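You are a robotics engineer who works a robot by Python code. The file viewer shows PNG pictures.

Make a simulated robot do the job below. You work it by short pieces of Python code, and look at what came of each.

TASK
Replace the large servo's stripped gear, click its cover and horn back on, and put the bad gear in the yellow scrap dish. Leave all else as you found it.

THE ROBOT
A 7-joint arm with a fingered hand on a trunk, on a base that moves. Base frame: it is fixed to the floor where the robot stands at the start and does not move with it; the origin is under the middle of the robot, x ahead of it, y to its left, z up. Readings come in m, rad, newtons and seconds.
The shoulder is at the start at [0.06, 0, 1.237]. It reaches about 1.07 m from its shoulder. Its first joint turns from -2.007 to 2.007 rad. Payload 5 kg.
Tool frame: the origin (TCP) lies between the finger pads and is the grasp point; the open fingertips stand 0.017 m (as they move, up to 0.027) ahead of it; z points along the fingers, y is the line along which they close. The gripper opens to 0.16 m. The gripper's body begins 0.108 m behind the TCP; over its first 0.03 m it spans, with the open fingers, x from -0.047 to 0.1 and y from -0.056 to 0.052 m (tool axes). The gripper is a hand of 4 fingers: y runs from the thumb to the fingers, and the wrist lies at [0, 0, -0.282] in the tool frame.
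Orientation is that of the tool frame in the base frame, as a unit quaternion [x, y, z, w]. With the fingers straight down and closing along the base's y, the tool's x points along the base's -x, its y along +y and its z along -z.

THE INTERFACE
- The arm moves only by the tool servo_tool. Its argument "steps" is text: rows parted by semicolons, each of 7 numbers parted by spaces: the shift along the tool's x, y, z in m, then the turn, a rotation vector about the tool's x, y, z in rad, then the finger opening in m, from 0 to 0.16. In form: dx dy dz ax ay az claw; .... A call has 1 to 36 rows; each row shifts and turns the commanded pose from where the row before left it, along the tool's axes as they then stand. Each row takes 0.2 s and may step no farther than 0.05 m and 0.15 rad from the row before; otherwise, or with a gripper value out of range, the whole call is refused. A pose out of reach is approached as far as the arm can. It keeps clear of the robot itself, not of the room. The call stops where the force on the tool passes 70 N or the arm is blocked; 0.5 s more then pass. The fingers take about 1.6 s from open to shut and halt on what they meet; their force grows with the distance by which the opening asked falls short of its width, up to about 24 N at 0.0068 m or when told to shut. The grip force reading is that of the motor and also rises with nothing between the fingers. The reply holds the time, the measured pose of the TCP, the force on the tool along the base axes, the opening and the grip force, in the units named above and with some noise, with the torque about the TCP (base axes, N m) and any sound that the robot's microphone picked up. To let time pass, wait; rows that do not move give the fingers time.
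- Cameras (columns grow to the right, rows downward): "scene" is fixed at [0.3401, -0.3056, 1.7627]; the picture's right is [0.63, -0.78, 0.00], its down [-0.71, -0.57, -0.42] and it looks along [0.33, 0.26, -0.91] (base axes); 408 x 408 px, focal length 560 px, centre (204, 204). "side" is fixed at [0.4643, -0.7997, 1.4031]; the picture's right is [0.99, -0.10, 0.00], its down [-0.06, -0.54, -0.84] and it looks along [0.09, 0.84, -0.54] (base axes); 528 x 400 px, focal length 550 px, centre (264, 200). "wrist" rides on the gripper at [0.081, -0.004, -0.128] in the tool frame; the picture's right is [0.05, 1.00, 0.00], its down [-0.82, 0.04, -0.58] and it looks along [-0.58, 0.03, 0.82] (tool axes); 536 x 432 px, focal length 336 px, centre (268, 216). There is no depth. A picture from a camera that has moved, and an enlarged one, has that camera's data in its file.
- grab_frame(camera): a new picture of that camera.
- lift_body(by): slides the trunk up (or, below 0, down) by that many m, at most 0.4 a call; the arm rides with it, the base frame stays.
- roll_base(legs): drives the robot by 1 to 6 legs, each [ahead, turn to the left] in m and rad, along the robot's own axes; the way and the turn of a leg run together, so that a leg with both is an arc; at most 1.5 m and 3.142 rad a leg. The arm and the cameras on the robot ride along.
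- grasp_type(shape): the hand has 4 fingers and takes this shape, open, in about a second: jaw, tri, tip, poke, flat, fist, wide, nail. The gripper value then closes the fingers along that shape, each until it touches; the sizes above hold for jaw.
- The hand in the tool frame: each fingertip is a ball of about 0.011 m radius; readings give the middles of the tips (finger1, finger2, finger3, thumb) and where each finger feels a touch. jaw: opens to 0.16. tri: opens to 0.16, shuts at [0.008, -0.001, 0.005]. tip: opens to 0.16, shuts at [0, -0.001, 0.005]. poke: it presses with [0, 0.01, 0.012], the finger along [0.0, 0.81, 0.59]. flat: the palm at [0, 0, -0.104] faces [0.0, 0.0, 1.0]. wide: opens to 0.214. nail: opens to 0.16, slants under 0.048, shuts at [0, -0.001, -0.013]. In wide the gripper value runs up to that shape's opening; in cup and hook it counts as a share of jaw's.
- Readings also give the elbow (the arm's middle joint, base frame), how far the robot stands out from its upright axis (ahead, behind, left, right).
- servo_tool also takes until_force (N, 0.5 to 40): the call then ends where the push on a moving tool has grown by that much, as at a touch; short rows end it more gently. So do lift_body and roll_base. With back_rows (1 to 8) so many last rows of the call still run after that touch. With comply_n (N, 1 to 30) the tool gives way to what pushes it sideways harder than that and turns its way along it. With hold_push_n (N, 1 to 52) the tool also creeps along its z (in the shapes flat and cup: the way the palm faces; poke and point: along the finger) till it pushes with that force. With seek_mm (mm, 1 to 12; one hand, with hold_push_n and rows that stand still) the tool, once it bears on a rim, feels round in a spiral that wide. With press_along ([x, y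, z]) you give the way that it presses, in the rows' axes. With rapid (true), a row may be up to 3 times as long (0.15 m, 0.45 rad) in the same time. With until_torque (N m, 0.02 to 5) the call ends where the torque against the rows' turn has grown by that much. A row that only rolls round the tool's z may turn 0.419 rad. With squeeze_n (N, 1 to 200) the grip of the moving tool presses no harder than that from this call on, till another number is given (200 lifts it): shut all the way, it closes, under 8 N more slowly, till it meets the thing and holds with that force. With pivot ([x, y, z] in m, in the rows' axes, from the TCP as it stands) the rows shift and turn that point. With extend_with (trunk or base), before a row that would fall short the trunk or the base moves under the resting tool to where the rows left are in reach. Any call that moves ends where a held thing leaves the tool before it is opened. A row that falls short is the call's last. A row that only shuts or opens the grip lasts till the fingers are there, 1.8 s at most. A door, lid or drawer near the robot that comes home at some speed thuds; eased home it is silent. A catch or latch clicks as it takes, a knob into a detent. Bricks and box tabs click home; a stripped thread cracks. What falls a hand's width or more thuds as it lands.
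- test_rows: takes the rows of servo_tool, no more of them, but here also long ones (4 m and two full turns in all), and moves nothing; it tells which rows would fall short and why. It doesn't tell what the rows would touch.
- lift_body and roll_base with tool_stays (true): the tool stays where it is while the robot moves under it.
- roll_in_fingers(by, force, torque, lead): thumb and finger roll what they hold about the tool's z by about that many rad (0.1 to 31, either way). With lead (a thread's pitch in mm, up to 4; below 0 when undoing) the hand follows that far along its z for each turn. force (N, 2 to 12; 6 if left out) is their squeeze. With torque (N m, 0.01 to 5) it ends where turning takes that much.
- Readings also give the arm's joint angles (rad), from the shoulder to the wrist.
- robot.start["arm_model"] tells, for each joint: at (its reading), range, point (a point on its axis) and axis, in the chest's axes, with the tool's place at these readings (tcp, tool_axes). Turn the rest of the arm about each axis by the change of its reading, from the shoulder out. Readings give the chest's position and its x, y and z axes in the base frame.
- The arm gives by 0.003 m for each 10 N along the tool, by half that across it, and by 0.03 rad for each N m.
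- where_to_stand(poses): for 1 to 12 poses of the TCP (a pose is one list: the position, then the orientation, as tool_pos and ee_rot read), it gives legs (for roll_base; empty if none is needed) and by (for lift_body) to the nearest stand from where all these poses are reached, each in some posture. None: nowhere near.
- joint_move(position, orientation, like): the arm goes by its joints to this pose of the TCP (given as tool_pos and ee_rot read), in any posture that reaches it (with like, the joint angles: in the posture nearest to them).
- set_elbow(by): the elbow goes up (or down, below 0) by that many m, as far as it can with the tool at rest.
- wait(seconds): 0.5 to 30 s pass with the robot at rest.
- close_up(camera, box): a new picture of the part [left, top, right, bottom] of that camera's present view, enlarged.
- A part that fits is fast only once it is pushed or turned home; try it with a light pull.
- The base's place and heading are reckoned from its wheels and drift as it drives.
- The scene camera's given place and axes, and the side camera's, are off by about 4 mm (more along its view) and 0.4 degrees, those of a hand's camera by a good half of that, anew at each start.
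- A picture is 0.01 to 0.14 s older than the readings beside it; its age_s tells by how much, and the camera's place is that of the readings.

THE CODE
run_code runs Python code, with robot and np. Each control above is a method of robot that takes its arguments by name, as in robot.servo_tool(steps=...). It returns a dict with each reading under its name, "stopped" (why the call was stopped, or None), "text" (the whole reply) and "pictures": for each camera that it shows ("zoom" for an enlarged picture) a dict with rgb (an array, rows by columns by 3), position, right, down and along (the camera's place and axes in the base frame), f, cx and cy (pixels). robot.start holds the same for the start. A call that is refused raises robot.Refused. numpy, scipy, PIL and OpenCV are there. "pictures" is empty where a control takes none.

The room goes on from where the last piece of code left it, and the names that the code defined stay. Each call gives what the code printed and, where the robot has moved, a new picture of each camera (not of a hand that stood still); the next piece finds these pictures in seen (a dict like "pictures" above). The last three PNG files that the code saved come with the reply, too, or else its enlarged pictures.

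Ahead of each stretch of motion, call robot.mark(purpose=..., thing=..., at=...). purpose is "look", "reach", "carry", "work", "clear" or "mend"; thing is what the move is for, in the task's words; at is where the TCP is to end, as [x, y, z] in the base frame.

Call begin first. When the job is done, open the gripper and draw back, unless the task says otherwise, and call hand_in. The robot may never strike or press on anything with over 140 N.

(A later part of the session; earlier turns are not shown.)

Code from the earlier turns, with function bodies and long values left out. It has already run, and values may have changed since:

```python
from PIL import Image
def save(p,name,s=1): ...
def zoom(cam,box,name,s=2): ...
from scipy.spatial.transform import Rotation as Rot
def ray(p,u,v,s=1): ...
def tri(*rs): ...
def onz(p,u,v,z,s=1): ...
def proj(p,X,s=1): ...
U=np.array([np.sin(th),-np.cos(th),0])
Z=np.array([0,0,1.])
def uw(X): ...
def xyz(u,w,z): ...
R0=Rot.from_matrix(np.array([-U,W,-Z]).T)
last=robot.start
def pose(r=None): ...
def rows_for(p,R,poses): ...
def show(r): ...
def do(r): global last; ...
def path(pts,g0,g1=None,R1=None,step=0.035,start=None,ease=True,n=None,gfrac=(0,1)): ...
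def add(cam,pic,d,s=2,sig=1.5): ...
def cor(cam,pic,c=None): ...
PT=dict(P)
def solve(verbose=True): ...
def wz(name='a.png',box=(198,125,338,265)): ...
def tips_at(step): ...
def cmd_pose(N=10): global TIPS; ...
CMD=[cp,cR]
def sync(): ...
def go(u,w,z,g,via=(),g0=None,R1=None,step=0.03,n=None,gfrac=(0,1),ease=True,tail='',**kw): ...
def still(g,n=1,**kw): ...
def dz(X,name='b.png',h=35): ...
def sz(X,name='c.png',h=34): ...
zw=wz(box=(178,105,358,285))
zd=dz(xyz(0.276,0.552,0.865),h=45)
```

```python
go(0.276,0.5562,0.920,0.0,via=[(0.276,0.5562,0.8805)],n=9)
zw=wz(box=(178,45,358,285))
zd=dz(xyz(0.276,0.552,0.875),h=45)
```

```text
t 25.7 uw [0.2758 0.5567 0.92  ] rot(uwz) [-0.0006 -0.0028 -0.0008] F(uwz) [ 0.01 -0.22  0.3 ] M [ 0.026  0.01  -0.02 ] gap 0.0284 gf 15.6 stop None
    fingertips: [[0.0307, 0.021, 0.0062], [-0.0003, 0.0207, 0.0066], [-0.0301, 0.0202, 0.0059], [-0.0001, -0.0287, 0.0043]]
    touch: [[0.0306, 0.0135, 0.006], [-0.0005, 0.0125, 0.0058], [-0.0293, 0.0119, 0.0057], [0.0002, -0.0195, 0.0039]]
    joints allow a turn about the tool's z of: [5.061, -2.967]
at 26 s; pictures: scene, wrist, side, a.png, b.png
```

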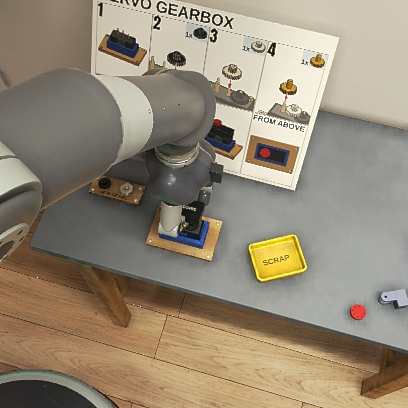

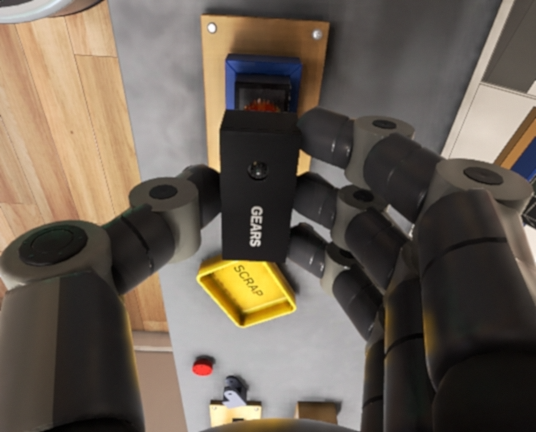

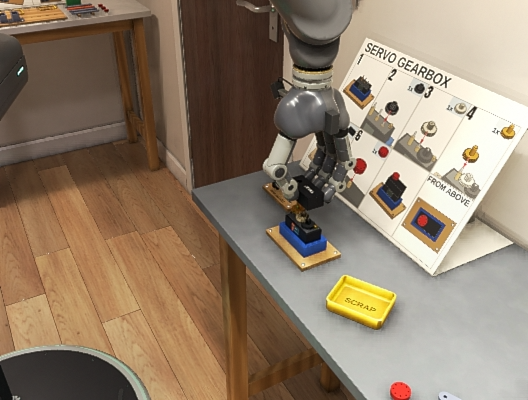

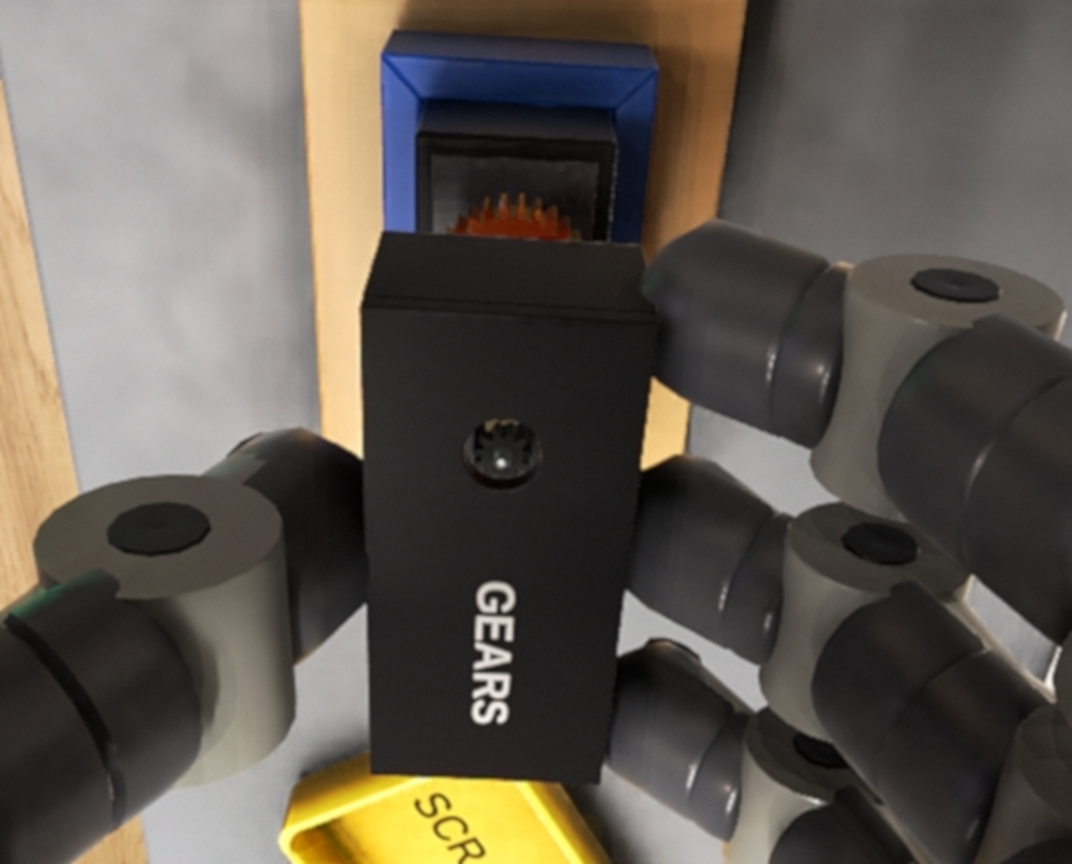

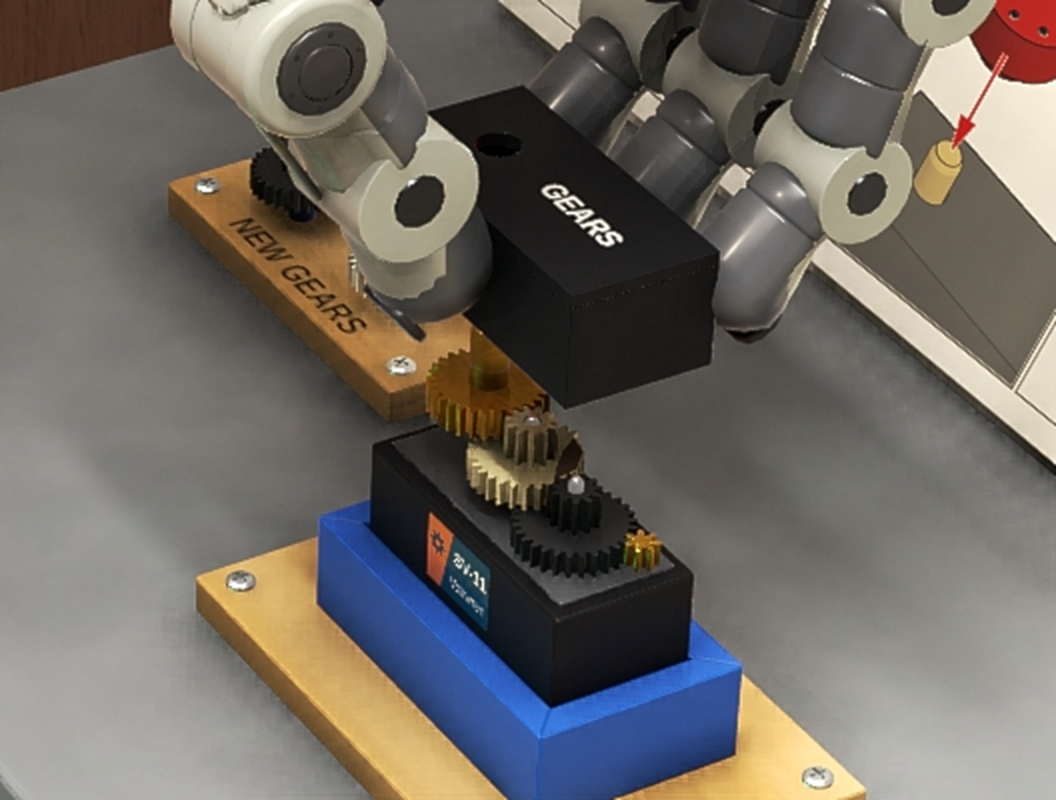

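```python
COV_UP=dict(zw=zw,zd=zd,r=last,cmd=tuple(CMD))
robot.mark(purpose='carry',thing='cover',at=list(xyz(0.125,0.507,0.823)))
go(0.125,0.507,0.830,0.0,via=[(0.20,0.53,0.922),(0.125,0.507,0.885)],step=0.028)
go(0.125,0.507,0.818,0.0,n=6,ease=False,until_force=2.0)
zw=wz(box=(178,105,358,285))
zd=dz(xyz(0.276,0.552,0.865),h=34)
```

```text
t 27.8 uw [0.1263 0.5073 0.8297] rot(uwz) [-0.0044 -0.0005 -0.0024] F(uwz) [0.22 0.01 0.3 ] M [0.016 0.037 0.05 ] gap 0.0284 gf 16.4 stop None
    fingertips: [[0.0307, 0.021, 0.0062], [-0.0003, 0.0207, 0.0066], [-0.0301, 0.0202, 0.0059], [-0.0001, -0.0287, 0.0043]]
    touch: [[0.0298, 0.0126, 0.0059], [0.0001, 0.0133, 0.0062], [-0.03, 0.0119, 0.006], [0.0, -0.0198, 0.0042]]
    joints allow a turn about the tool's z of: [4.538, -3.491]
t 29.6 uw [0.1251 0.5079 0.8213] rot(uwz) [-0.0028  0.0006 -0.0024] F(uwz) [-0.26 -0.1   0.9 ] M [ 0.029 -0.034  0.   ] gap 0.0284 gf 15.6 stop stopped in row 6: the force on the tool changed by as much as was asked; the commanded pose now lies on the row's line, as far along as the tool got
    fingertips: [[0.0307, 0.021, 0.0062], [-0.0003, 0.0207, 0.0066], [-0.0301, 0.0202, 0.0059], [-0.0001, -0.0287, 0.0043]]
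    touch: [[0.03, 0.0136, 0.0054], [-0.0002, 0.0121, 0.0065], [-0.0303, 0.0119, 0.0058], [0.0001, -0.0197, 0.0041]]
    joints allow a turn about the tool's z of: [4.538, -3.491]
    stopped in row 6: the force on the tool changed by as much as was asked; the commanded pose now lies on the row's line, as far along as the tool got
cmd [0.1254 0.507  0.8206] [-0.0004 -0.0001  0.0002] 0.29
at 30 s; pictures: scene, wrist, side, a.png, b.png
```

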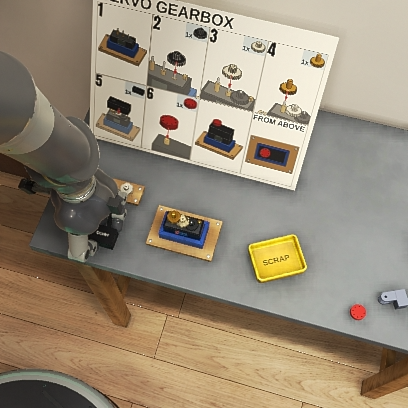

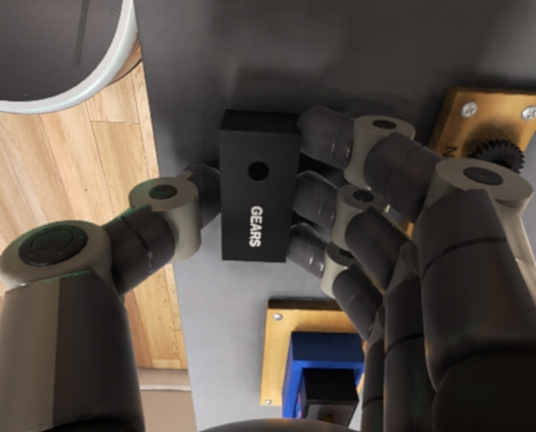

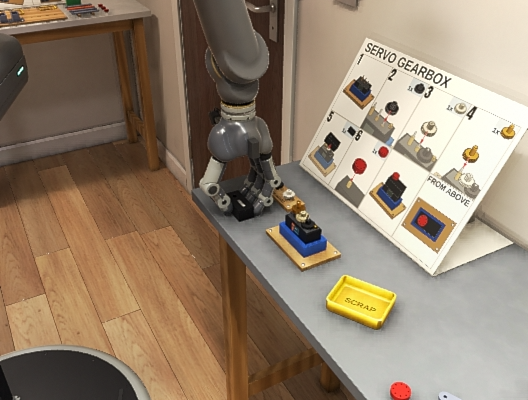

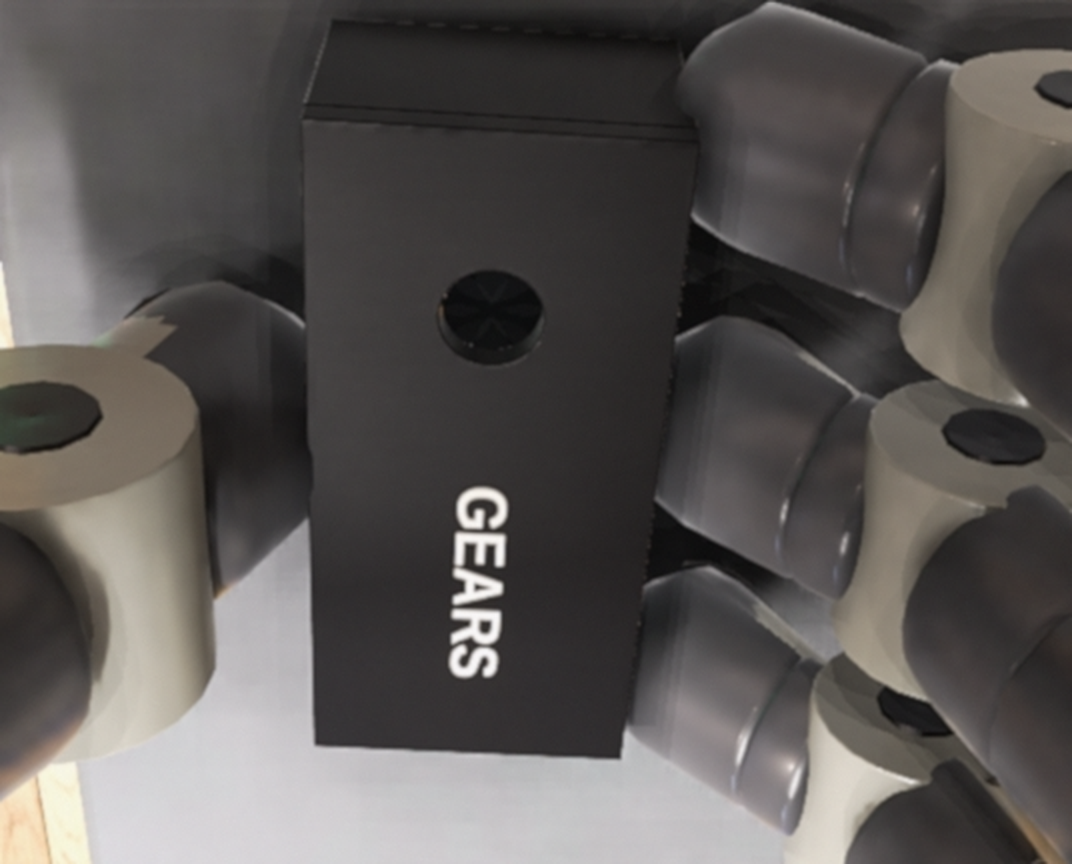

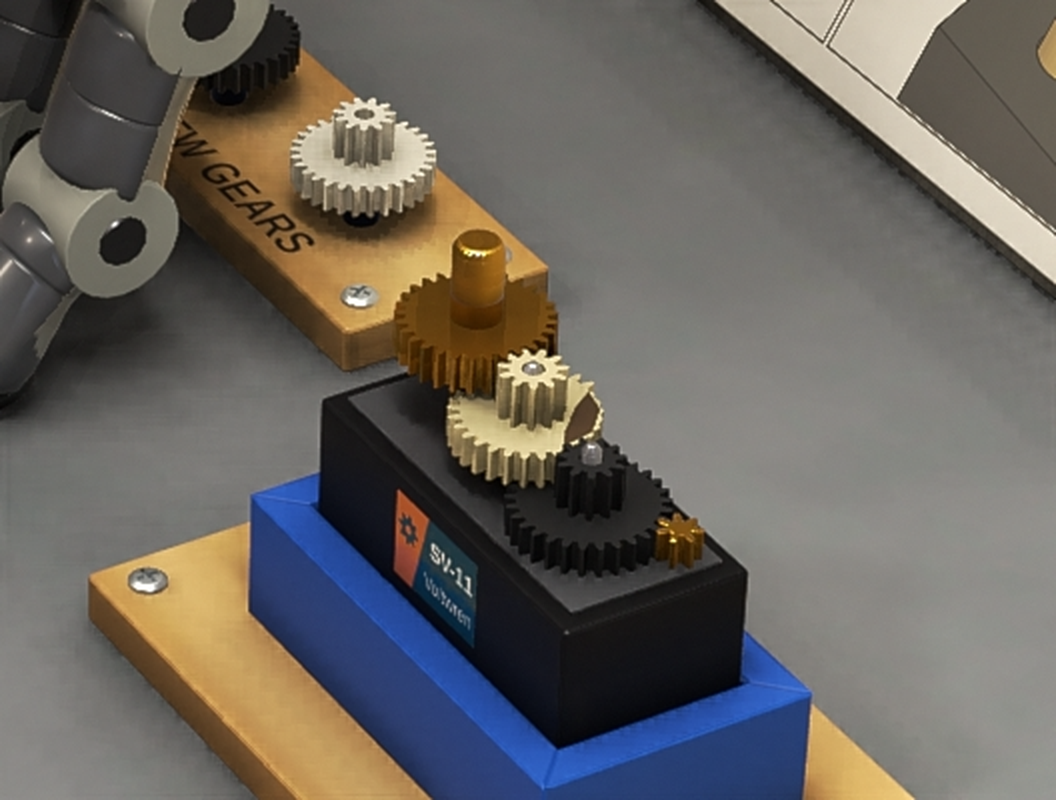

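```python
COV_SET=dict(zw=zw,r=last,cmd=tuple(CMD))
zdG=zd
zsG=sz(xyz(0.276,0.552,0.86),'c.png')
im=Image.fromarray(zsG['rgb']).crop((80,110,330,300)).resize((1250,950),Image.LANCZOS)
a=(np.array(im)/255.)**0.6; Image.fromarray((a*255).astype(np.uint8)).save('a.png')
im=Image.fromarray(zdG['rgb']).crop((180,100,380,310)).resize((1000,1050),Image.LANCZOS)
a=(np.array(im)/255.)**0.7; Image.fromarray((a*255).astype(np.uint8)).save('b.png')
```

```text
at 30 s; pictures: c.png, a.png, b.png
```

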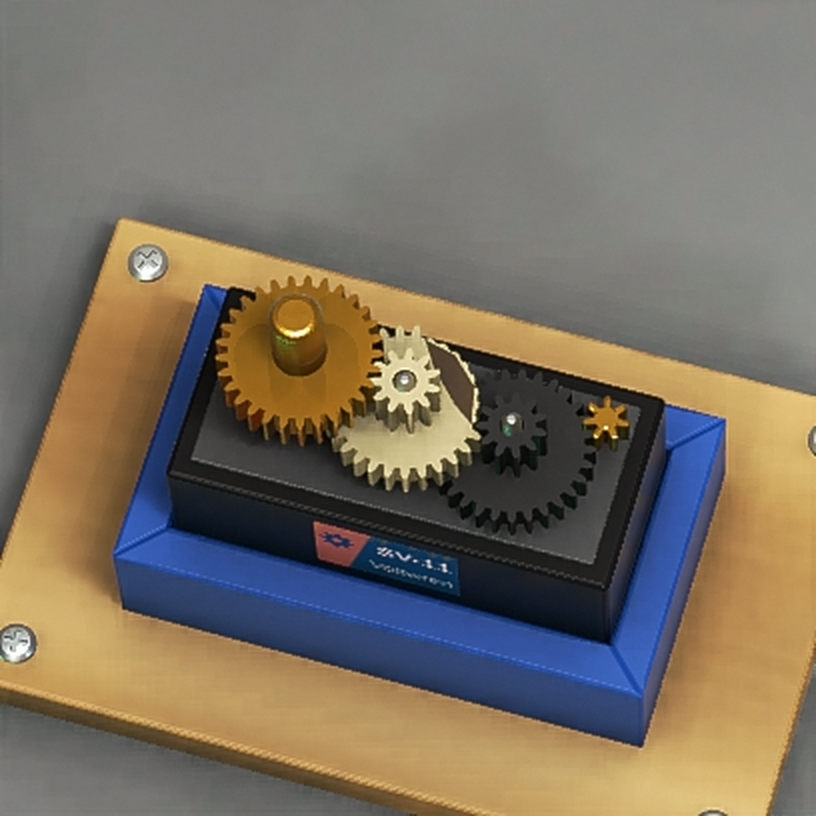

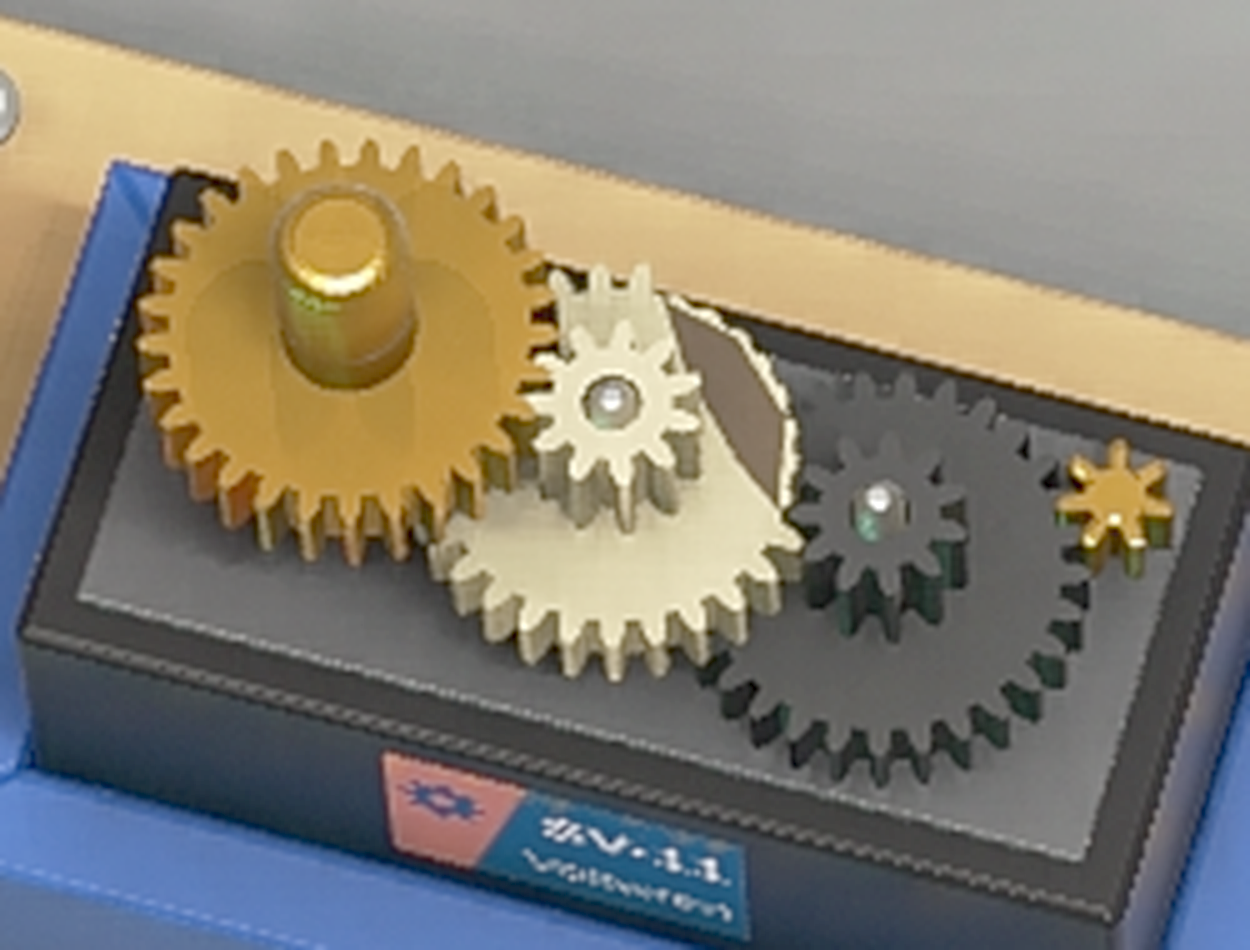

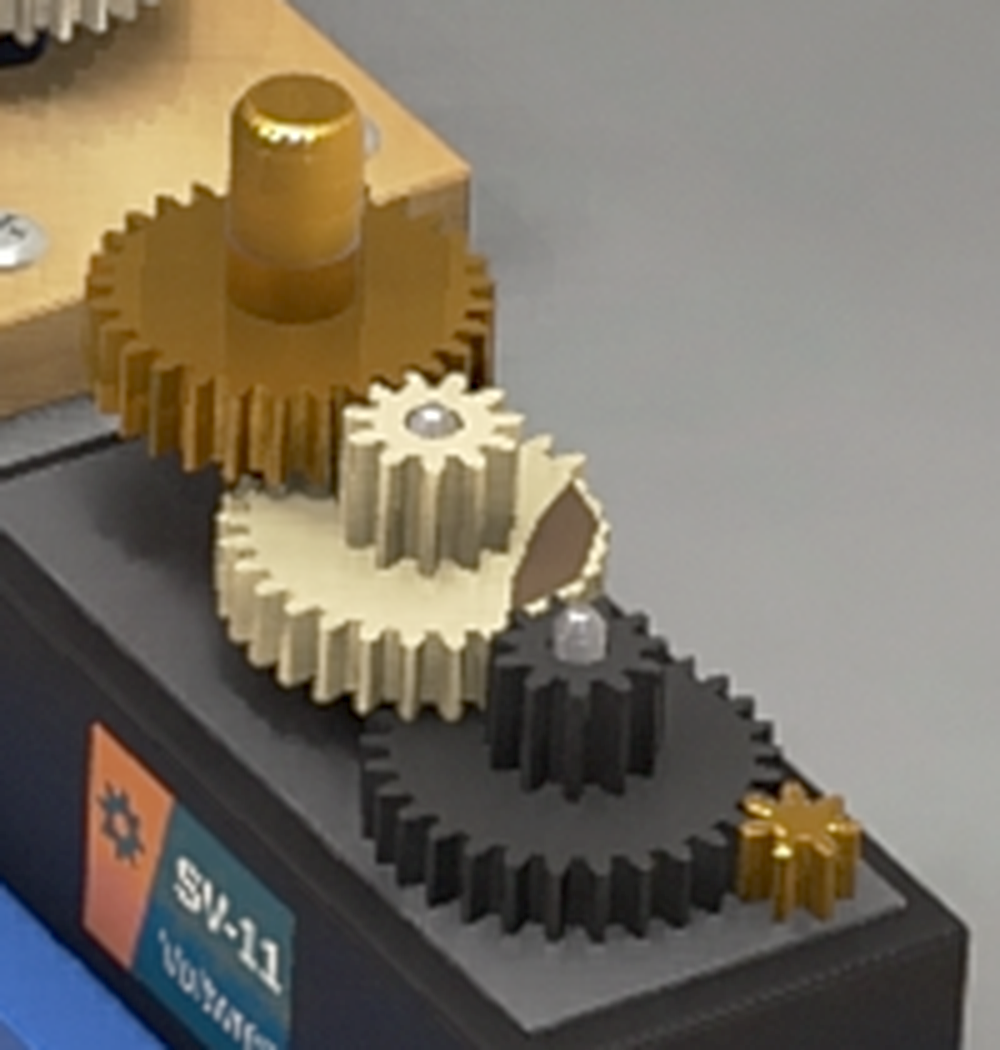

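```python
add('scene',zsG,{'shaft0':(295,313),'wpin':(404.5,380),'bpin':(512,419),'motor':(607,419),'deckFL':(191,459),'deckFR':(593,564),'deckBR':(640,407),'caseFR':(607,587),'caseFL':(167,472),'caseBR':(665,401),'screwBL':(147,262),'screwFL':(17,643),'blueFR':(643,696),'blueFL':(115,554),'blueBR':(726,420),'brassW':(300,352)},sig=1.5)
add('side',zdG,{'shaft0':(479,241),'wpin':(533,368),'bpin':(592,446),'motor':(679,527),'deckFL':(348,402),'deckFR':(572,613),'deckBR':(722,561),'caseFR':(566,631),'caseFL':(323,400),'caseBR':(747,571),'screwFL':(148,579),'blueFL':(251,496),'blueBR':(811,693),'wht':(364,114),'brassW':(477,316)},sig=1.5)
solve()
dc=cor('side',zdG)
def height(pic,X,u,v,s=2):
    o,d=ray(pic,u,v,s); t=((X[:2]-o[:2])@d[:2])/(d[:2]@d[:2]); return o+t*d
def ring(pic,C,r,n=72,s=2,R=None):
    a=np.linspace(0,2*np.pi,n); pts=np.c_[r*np.cos(a),r*np.sin(a),0*a]
    if R is not None: pts=R.apply(pts)
    return [tuple(proj(pic,C+q,s)) for q in pts]
from PIL import ImageDraw
def overlay(cam,pic,rings,name,s=2,gam=0.8,pts=()):
    im=Image.fromarray(((pic['rgb']/255.)**gam*255).astype(np.uint8));im=im.resize((im.width*s,im.height*s),Image.LANCZOS)
    d=ImageDraw.Draw(im);pc=cor(cam,pic)
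    for C,r in rings: d.line(ring(pc,C,r,s=s),fill=(0,255,255),width=1)
    for q in pts:
        x,y=proj(pc,q,s); d.line([x-6,y,x+6,y],fill=(255,0,255));d.line([x,y-6,x,y+6],fill=(255,0,255))
    im.save(name)
def at(X,z): return np.array([X[0],X[1],z])
b=PT['shaft0'];w_=PT['wpin'];s_=PT['wht']
RG=[(at(b,PT['brassW'][2]),.013),(at(b,PT['brassW'][2]-.006),.013),(at(w_,w_[2]),.0053),(at(w_,w_[2]-.007),.0125),(at(w_,w_[2]-.012),.0125),(at(s_,s_[2]-.007),.0125),(at(s_,s_[2]-.012),.0125),(s_,.0053),(b,.004)]
overlay('side',zdG,RG,'a.png',s=3);overlay('scene',zsG,RG,'b.png',s=3)
```

```text
blk [0.1057 0.6019 0.8313] [0.0007 0.0011 0.0013]
blueBR [0.3169 0.5751 0.8317] [0.0005 0.0007 0.0008]
blueFL [0.2354 0.5294 0.8317] [0.0005 0.0007 0.0008]
blueFR [0.317  0.5291 0.8316] [0.0005 0.0006 0.0008]
blueFRb [0.317  0.5293 0.8107] [0.0006 0.0008 0.0011]
boardBL [0.2146 0.5917 0.8093] [0.0007 0.0008 0.0009]
boardBR [0.3378 0.5915 0.8092] [0.0006 0.0007 0.0009]
boardFL [0.2149 0.5125 0.8093] [0.0006 0.0008 0.0009]
boardFR [0.3376 0.5125 0.8093] [0.0006 0.0007 0.0008]
boardFRb [0.3374 0.5125 0.8018] [0.0006 0.0008 0.0011]
bpin [0.2909 0.5522 0.8672] [0.0005 0.0007 0.0008]
brassW [0.2591 0.5526 0.8708] [0.0005 0.0007 0.0008]
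caseBR [0.3096 0.5674 0.8516] [0.0005 0.0007 0.0008]
caseFL [0.2425 0.5369 0.8511] [0.0005 0.0007 0.0008]
caseFR [0.3094 0.5367 0.8519] [0.0005 0.0007 0.0008]
covBL [0.2421 0.5682 0.8762] [0.0005 0.0006 0.0007]
covBR [0.3097 0.5681 0.8763] [0.0005 0.0006 0.0007]
covFL [0.2424 0.5364 0.8762] [0.0005 0.0006 0.0007]
covFLb [0.2424 0.5364 0.8515] [0.0005 0.0007 0.0008]
covFR [0.3096 0.5363 0.8763] [0.0005 0.0006 0.0007]
covFRb [0.3092 0.5369 0.8513] [0.0006 0.0008 0.001 ]
deckBR [0.3064 0.5652 0.8521] [0.0005 0.0007 0.0008]
deckFL [0.2453 0.5396 0.8516] [0.0005 0.0007 0.0008]
deckFR [0.3065 0.5395 0.8522] [0.0005 0.0007 0.0008]
hT0 [0.5951 0.4909 0.8135] [0.0006 0.0008 0.0012]
hT2 [0.6044 0.5004 0.8137] [0.0006 0.0008 0.0012]
hT4 [0.614  0.4911 0.8135] [0.0006 0.0008 0.0012]
hT6 [0.6047 0.4816 0.8135] [0.0006 0.0008 0.0012]
horn [0.2589 0.5522 0.8919] [0.0005 0.0006 0.0007]
motor [0.3029 0.5597 0.8579] [0.0005 0.0007 0.0008]
nscrew [0.0844 0.5892 0.8105] [0.0007 0.0011 0.0012]
screwBL [0.2214 0.5849 0.8107] [0.0006 0.0007 0.0008]
screwBR [0.3306 0.5847 0.8107] [0.0006 0.0007 0.0008]
screwFL [0.2215 0.5194 0.8108] [0.0005 0.0007 0.0008]
screwFR [0.3306 0.5191 0.8107] [0.0005 0.0007 0.0008]
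shaft [0.2589 0.5522 0.884 ] [0.0005 0.0007 0.0008]
shaft0 [0.2588 0.5528 0.8838] [0.0005 0.0007 0.0008]
wht [0.1489 0.6022 0.8305] [0.0006 0.0009 0.001 ]
wpin [0.2748 0.5523 0.8711] [0.0005 0.0007 0.0008]
{'scene': array([-0.0019, -0.0011,  0.0034,  0.0015,  0.0005, -0.0019]), 'side': array([ 0.0016,  0.0015,  0.0054, -0.003 ,  0.0018, -0.0035]), 'wrist': array([ 0.0011, -0.0008,  0.0001, -0.0014,  0.0015, -0.0013])} cost 30.399402672937928 156
at 30 s; pictures: a.png, b.png
```

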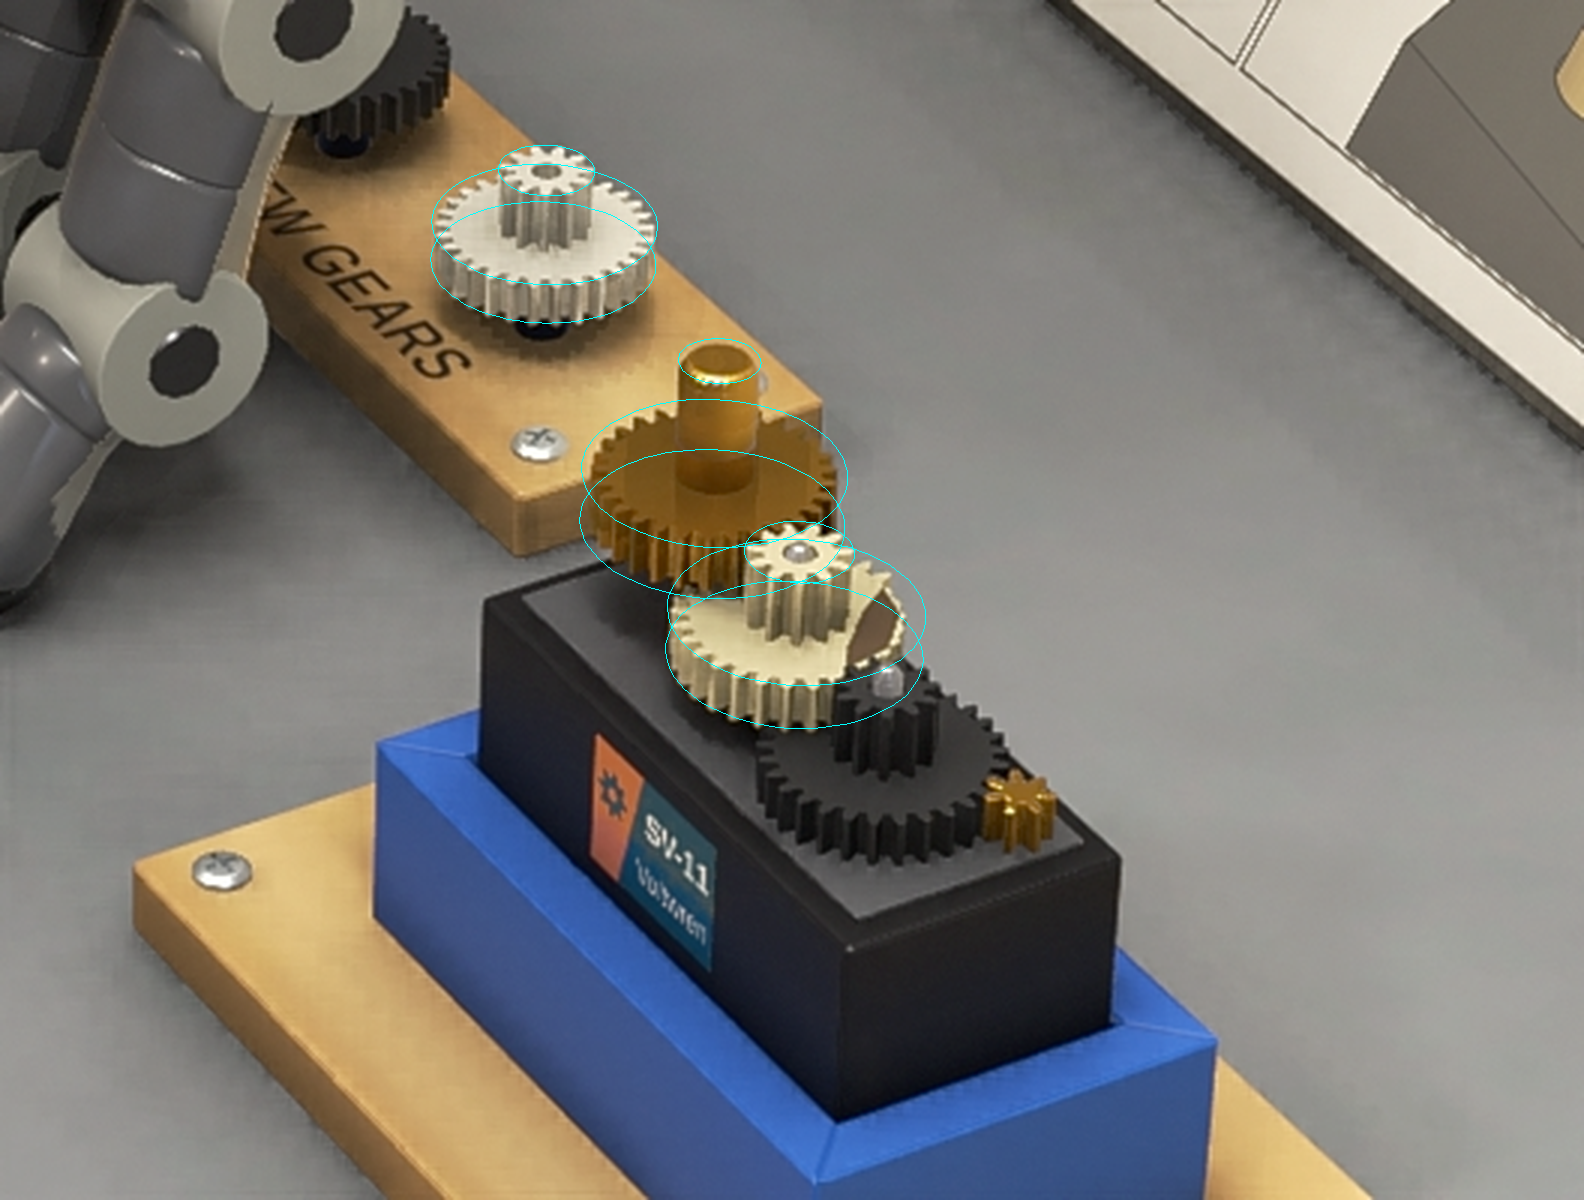

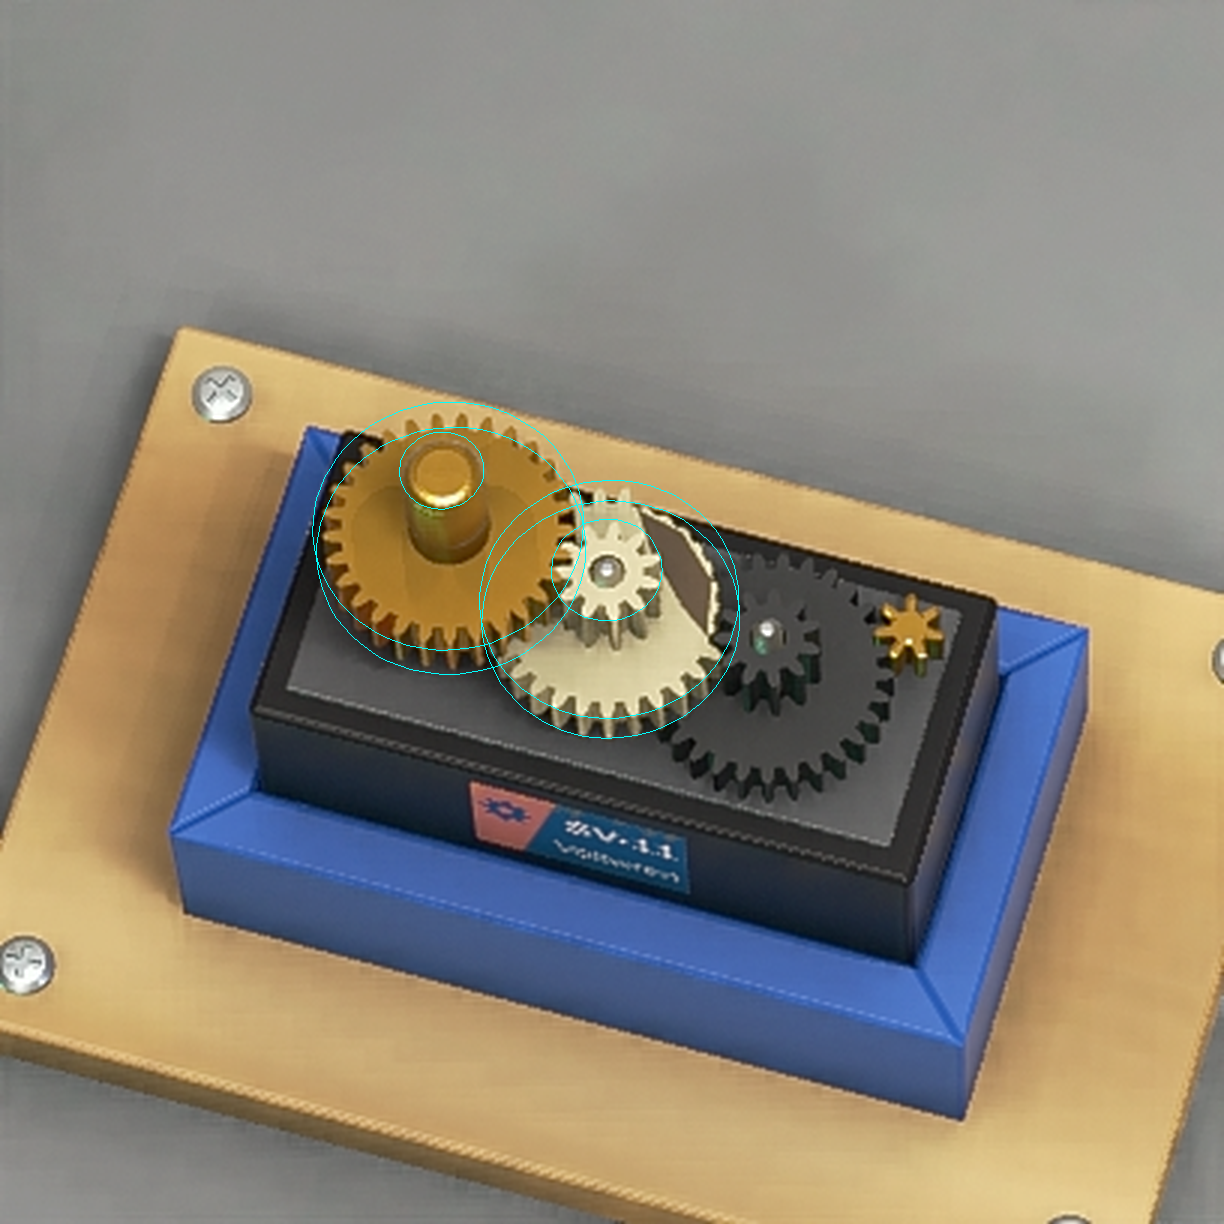

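```python
def Rt(t,yaw=0.0): return Rot.from_rotvec(Z*yaw)*Rot.from_rotvec(U*t)*R0
CT=np.array([0,-0.0012,0.0047])
def tcp_for(u,w,z,R,c=None): return uw(xyz(u,w,z)-R.apply(CT if c is None else c))
robot.mark(purpose='clear',thing='cover',at=list(xyz(0.19,0.53,0.915)))
do(robot.servo_tool(steps='0 0 0 0 0 0 0.031; 0 0 0 0 0 0 0.038; 0 0 0 0 0 0 0.046'))
COV_REL=dict(zw=wz('c.png',box=(178,105,358,285)),r=last)
go(0.19,0.53,0.915,0.07,g0=0.046,via=[(0.1254,0.507,0.885)],gfrac=(0.45,1),n=6)
RB=Rt(0.085)
t=tcp_for(0.2589,0.5524,0.8825,RB)
robot.mark(purpose='reach',thing='brass output gear',at=list(xyz(*t)))
do(robot.grasp_type(shape='tip'))
go(t[0],t[1],t[2]+0.012,0.024,g0=0.16,via=[(t[0],t[1],0.925)],R1=RB,gfrac=(0,0.8),n=9)
zw=wz()
zd=dz(xyz(0.265,0.552,0.88),h=34)
```

```text
t 31.0 uw [0.1247 0.5076 0.8214] rot(uwz) [-0.0044 -0.0005 -0.0024] F(uwz) [-0.9   0.93  1.  ] M [ 0.032 -0.003  0.02 ] gap 0.0453 gf 0.0 stop None
    mean force: [0.24, 0.12, 0.27]
    fingertips: [[0.0299, 0.0332, 0.0053], [0.0005, 0.0342, 0.0068], [-0.0298, 0.033, 0.0077], [-0.0012, -0.0355, 0.0033]]
    joints allow a turn about the tool's z of: [4.538, -3.491]
t 32.5 uw [0.1901 0.5301 0.9151] rot(uwz) [ 0.0006  0.0028 -0.0008] F(uwz) [0.34 0.29 0.1 ] M [-0.022 -0.001  0.   ] gap 0.0694 gf 0.1 stop None
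    fingertips: [[0.0298, 0.0451, 0.0055], [0.0007, 0.0449, 0.0059], [-0.0298, 0.0449, 0.0058], [-0.0002, -0.0474, 0.0045]]
    joints allow a turn about the tool's z of: [4.887, -3.142]
t 33.4 uw [0.19   0.5299 0.915 ] rot(uwz) [ 0.0017  0.0011 -0.0008] F(uwz) [ 0.47 -0.42 -0.1 ] M [ 0.004  0.009 -0.05 ] gap 0.1596 gf 0.1 stop None
    fingertips: [[0.0298, 0.1209, -0.0124], [0.0003, 0.089, 0.0073], [-0.03, 0.1213, -0.0126], [0.0001, -0.09, 0.0048]]
t 35.7 uw [0.2582 0.5549 0.8974] rot(uwz) [ 0.0859 -0.0033 -0.0035] F(uwz) [0.05 0.63 0.1 ] M [-0.014  0.017  0.03 ] gap 0.0465 gf 0.1 stop None
    fingertips: [[0.0298, 0.1248, -0.0146], [0.0002, 0.0258, 0.0056], [-0.0296, 0.1235, -0.0132], [-0.0001, -0.0449, 0.0049]]
    joints allow a turn about the tool's z of: [4.712, -3.142]
at 36 s; pictures: scene, wrist, side, c.png, a.png, b.png
```

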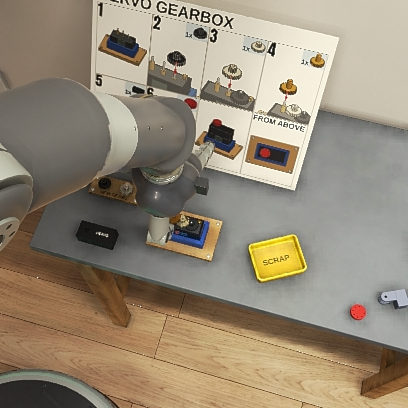

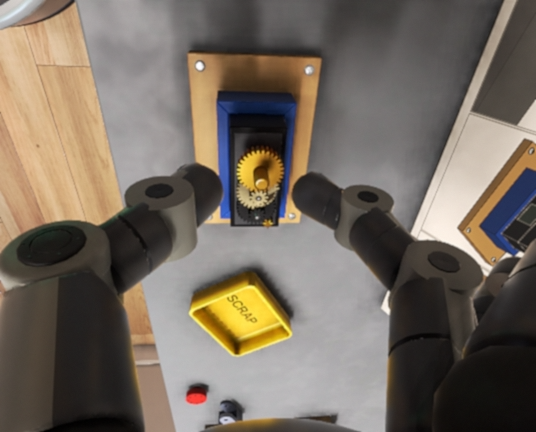

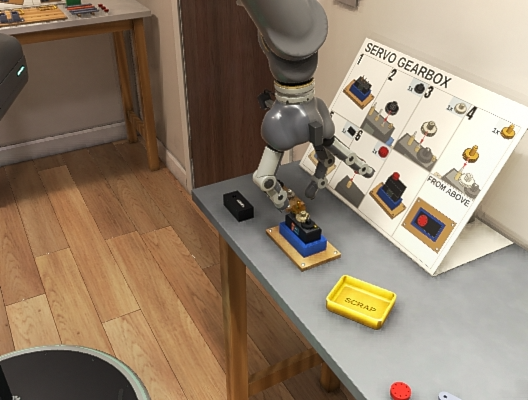

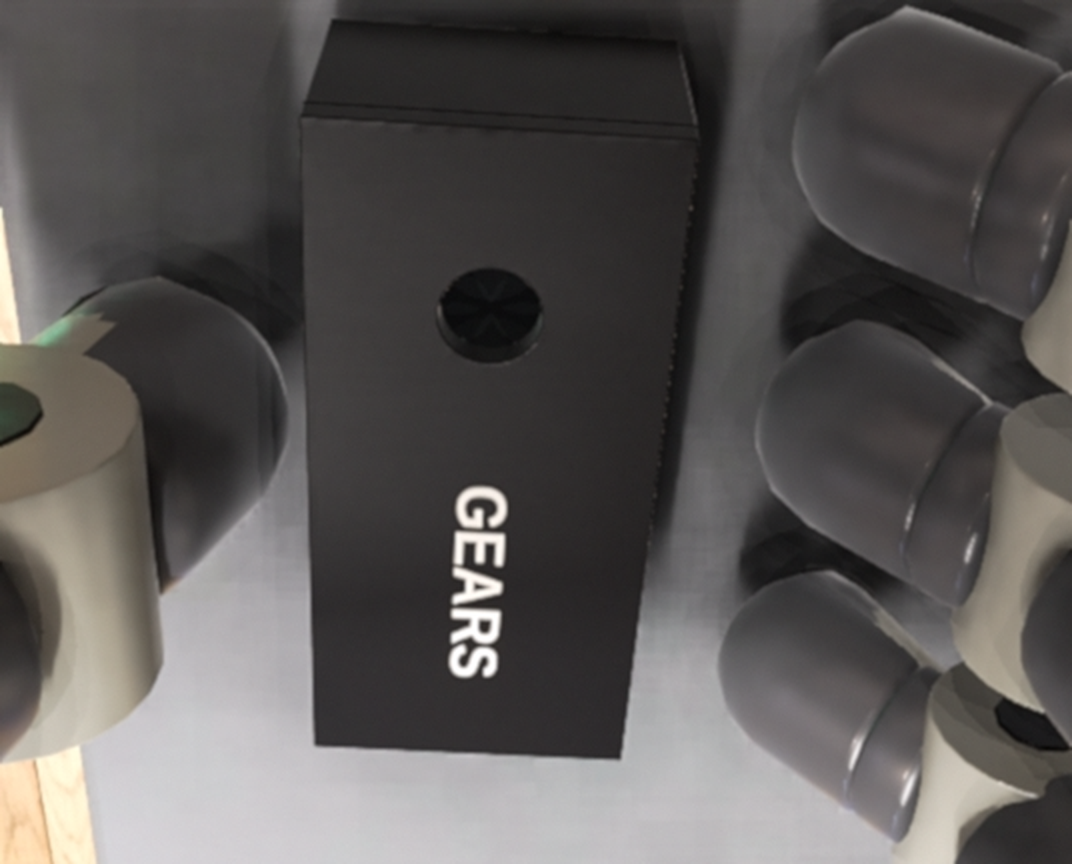

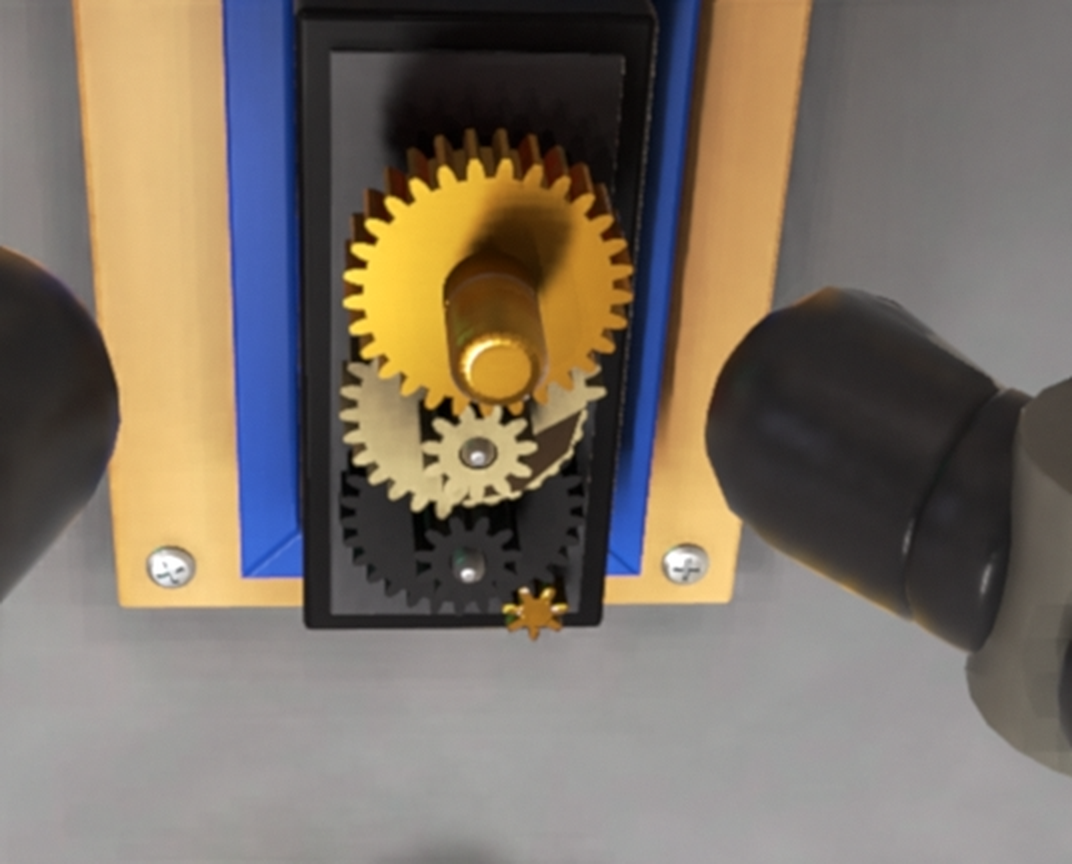

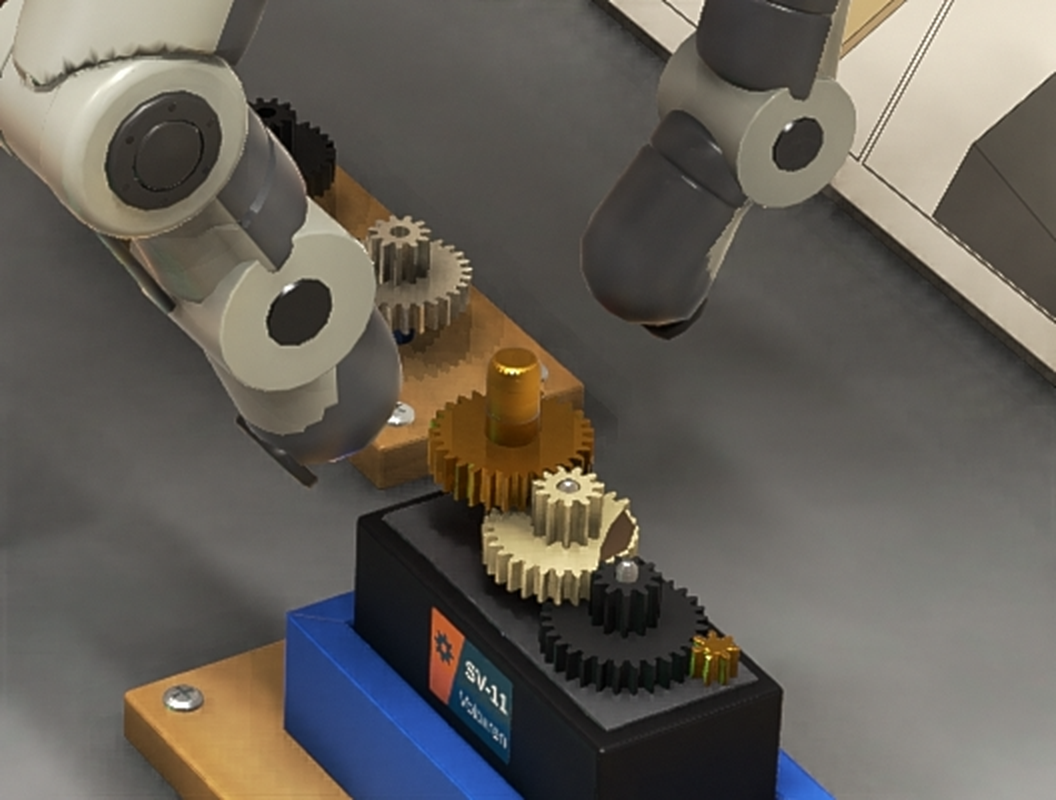

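```python
add('wrist',zw,{'shaft0':(498,370),'wpin':(478,453),'bpin':(468,572),'motor':(535,614),'deckFL':(331,52),'deckFR':(331,613),'screwFR':(171,567),'screwBR':(685,564),'blueFR':(242,577),'blueBR':(641,574),'boardFR':(120,606),'boardBR':(731,602)},sig=2)
solve(False)
for k in ['shaft0','wpin','bpin','wht']: print(k,uw(PT[k]))
sync();print(TIPS)
zw=wz()
```

```text
{'scene': array([-0.002 , -0.0005,  0.0036,  0.002 ,  0.0006, -0.0022]), 'side': array([ 0.0015,  0.0016,  0.0053, -0.0029,  0.0019, -0.0038]), 'wrist': array([ 0.0013, -0.0008,  0.0001, -0.0014,  0.0009, -0.0017])} cost 33.953207238787954 180
shaft0 [0.2589 0.5525 0.8839]
wpin [0.2749 0.5522 0.871 ]
bpin [0.2909 0.5522 0.867 ]
wht [0.149  0.6021 0.8304]
cmd [0.2586 0.5533 0.8993] [ 0.0855 -0.      0.0002] 0.27
[[ 0.0299  0.125  -0.0148]
 [-0.      0.023   0.0061]
 [-0.0301  0.1229 -0.0131]
 [ 0.     -0.0309  0.005 ]]
at 36 s; pictures: scene, wrist, side, a.png
```

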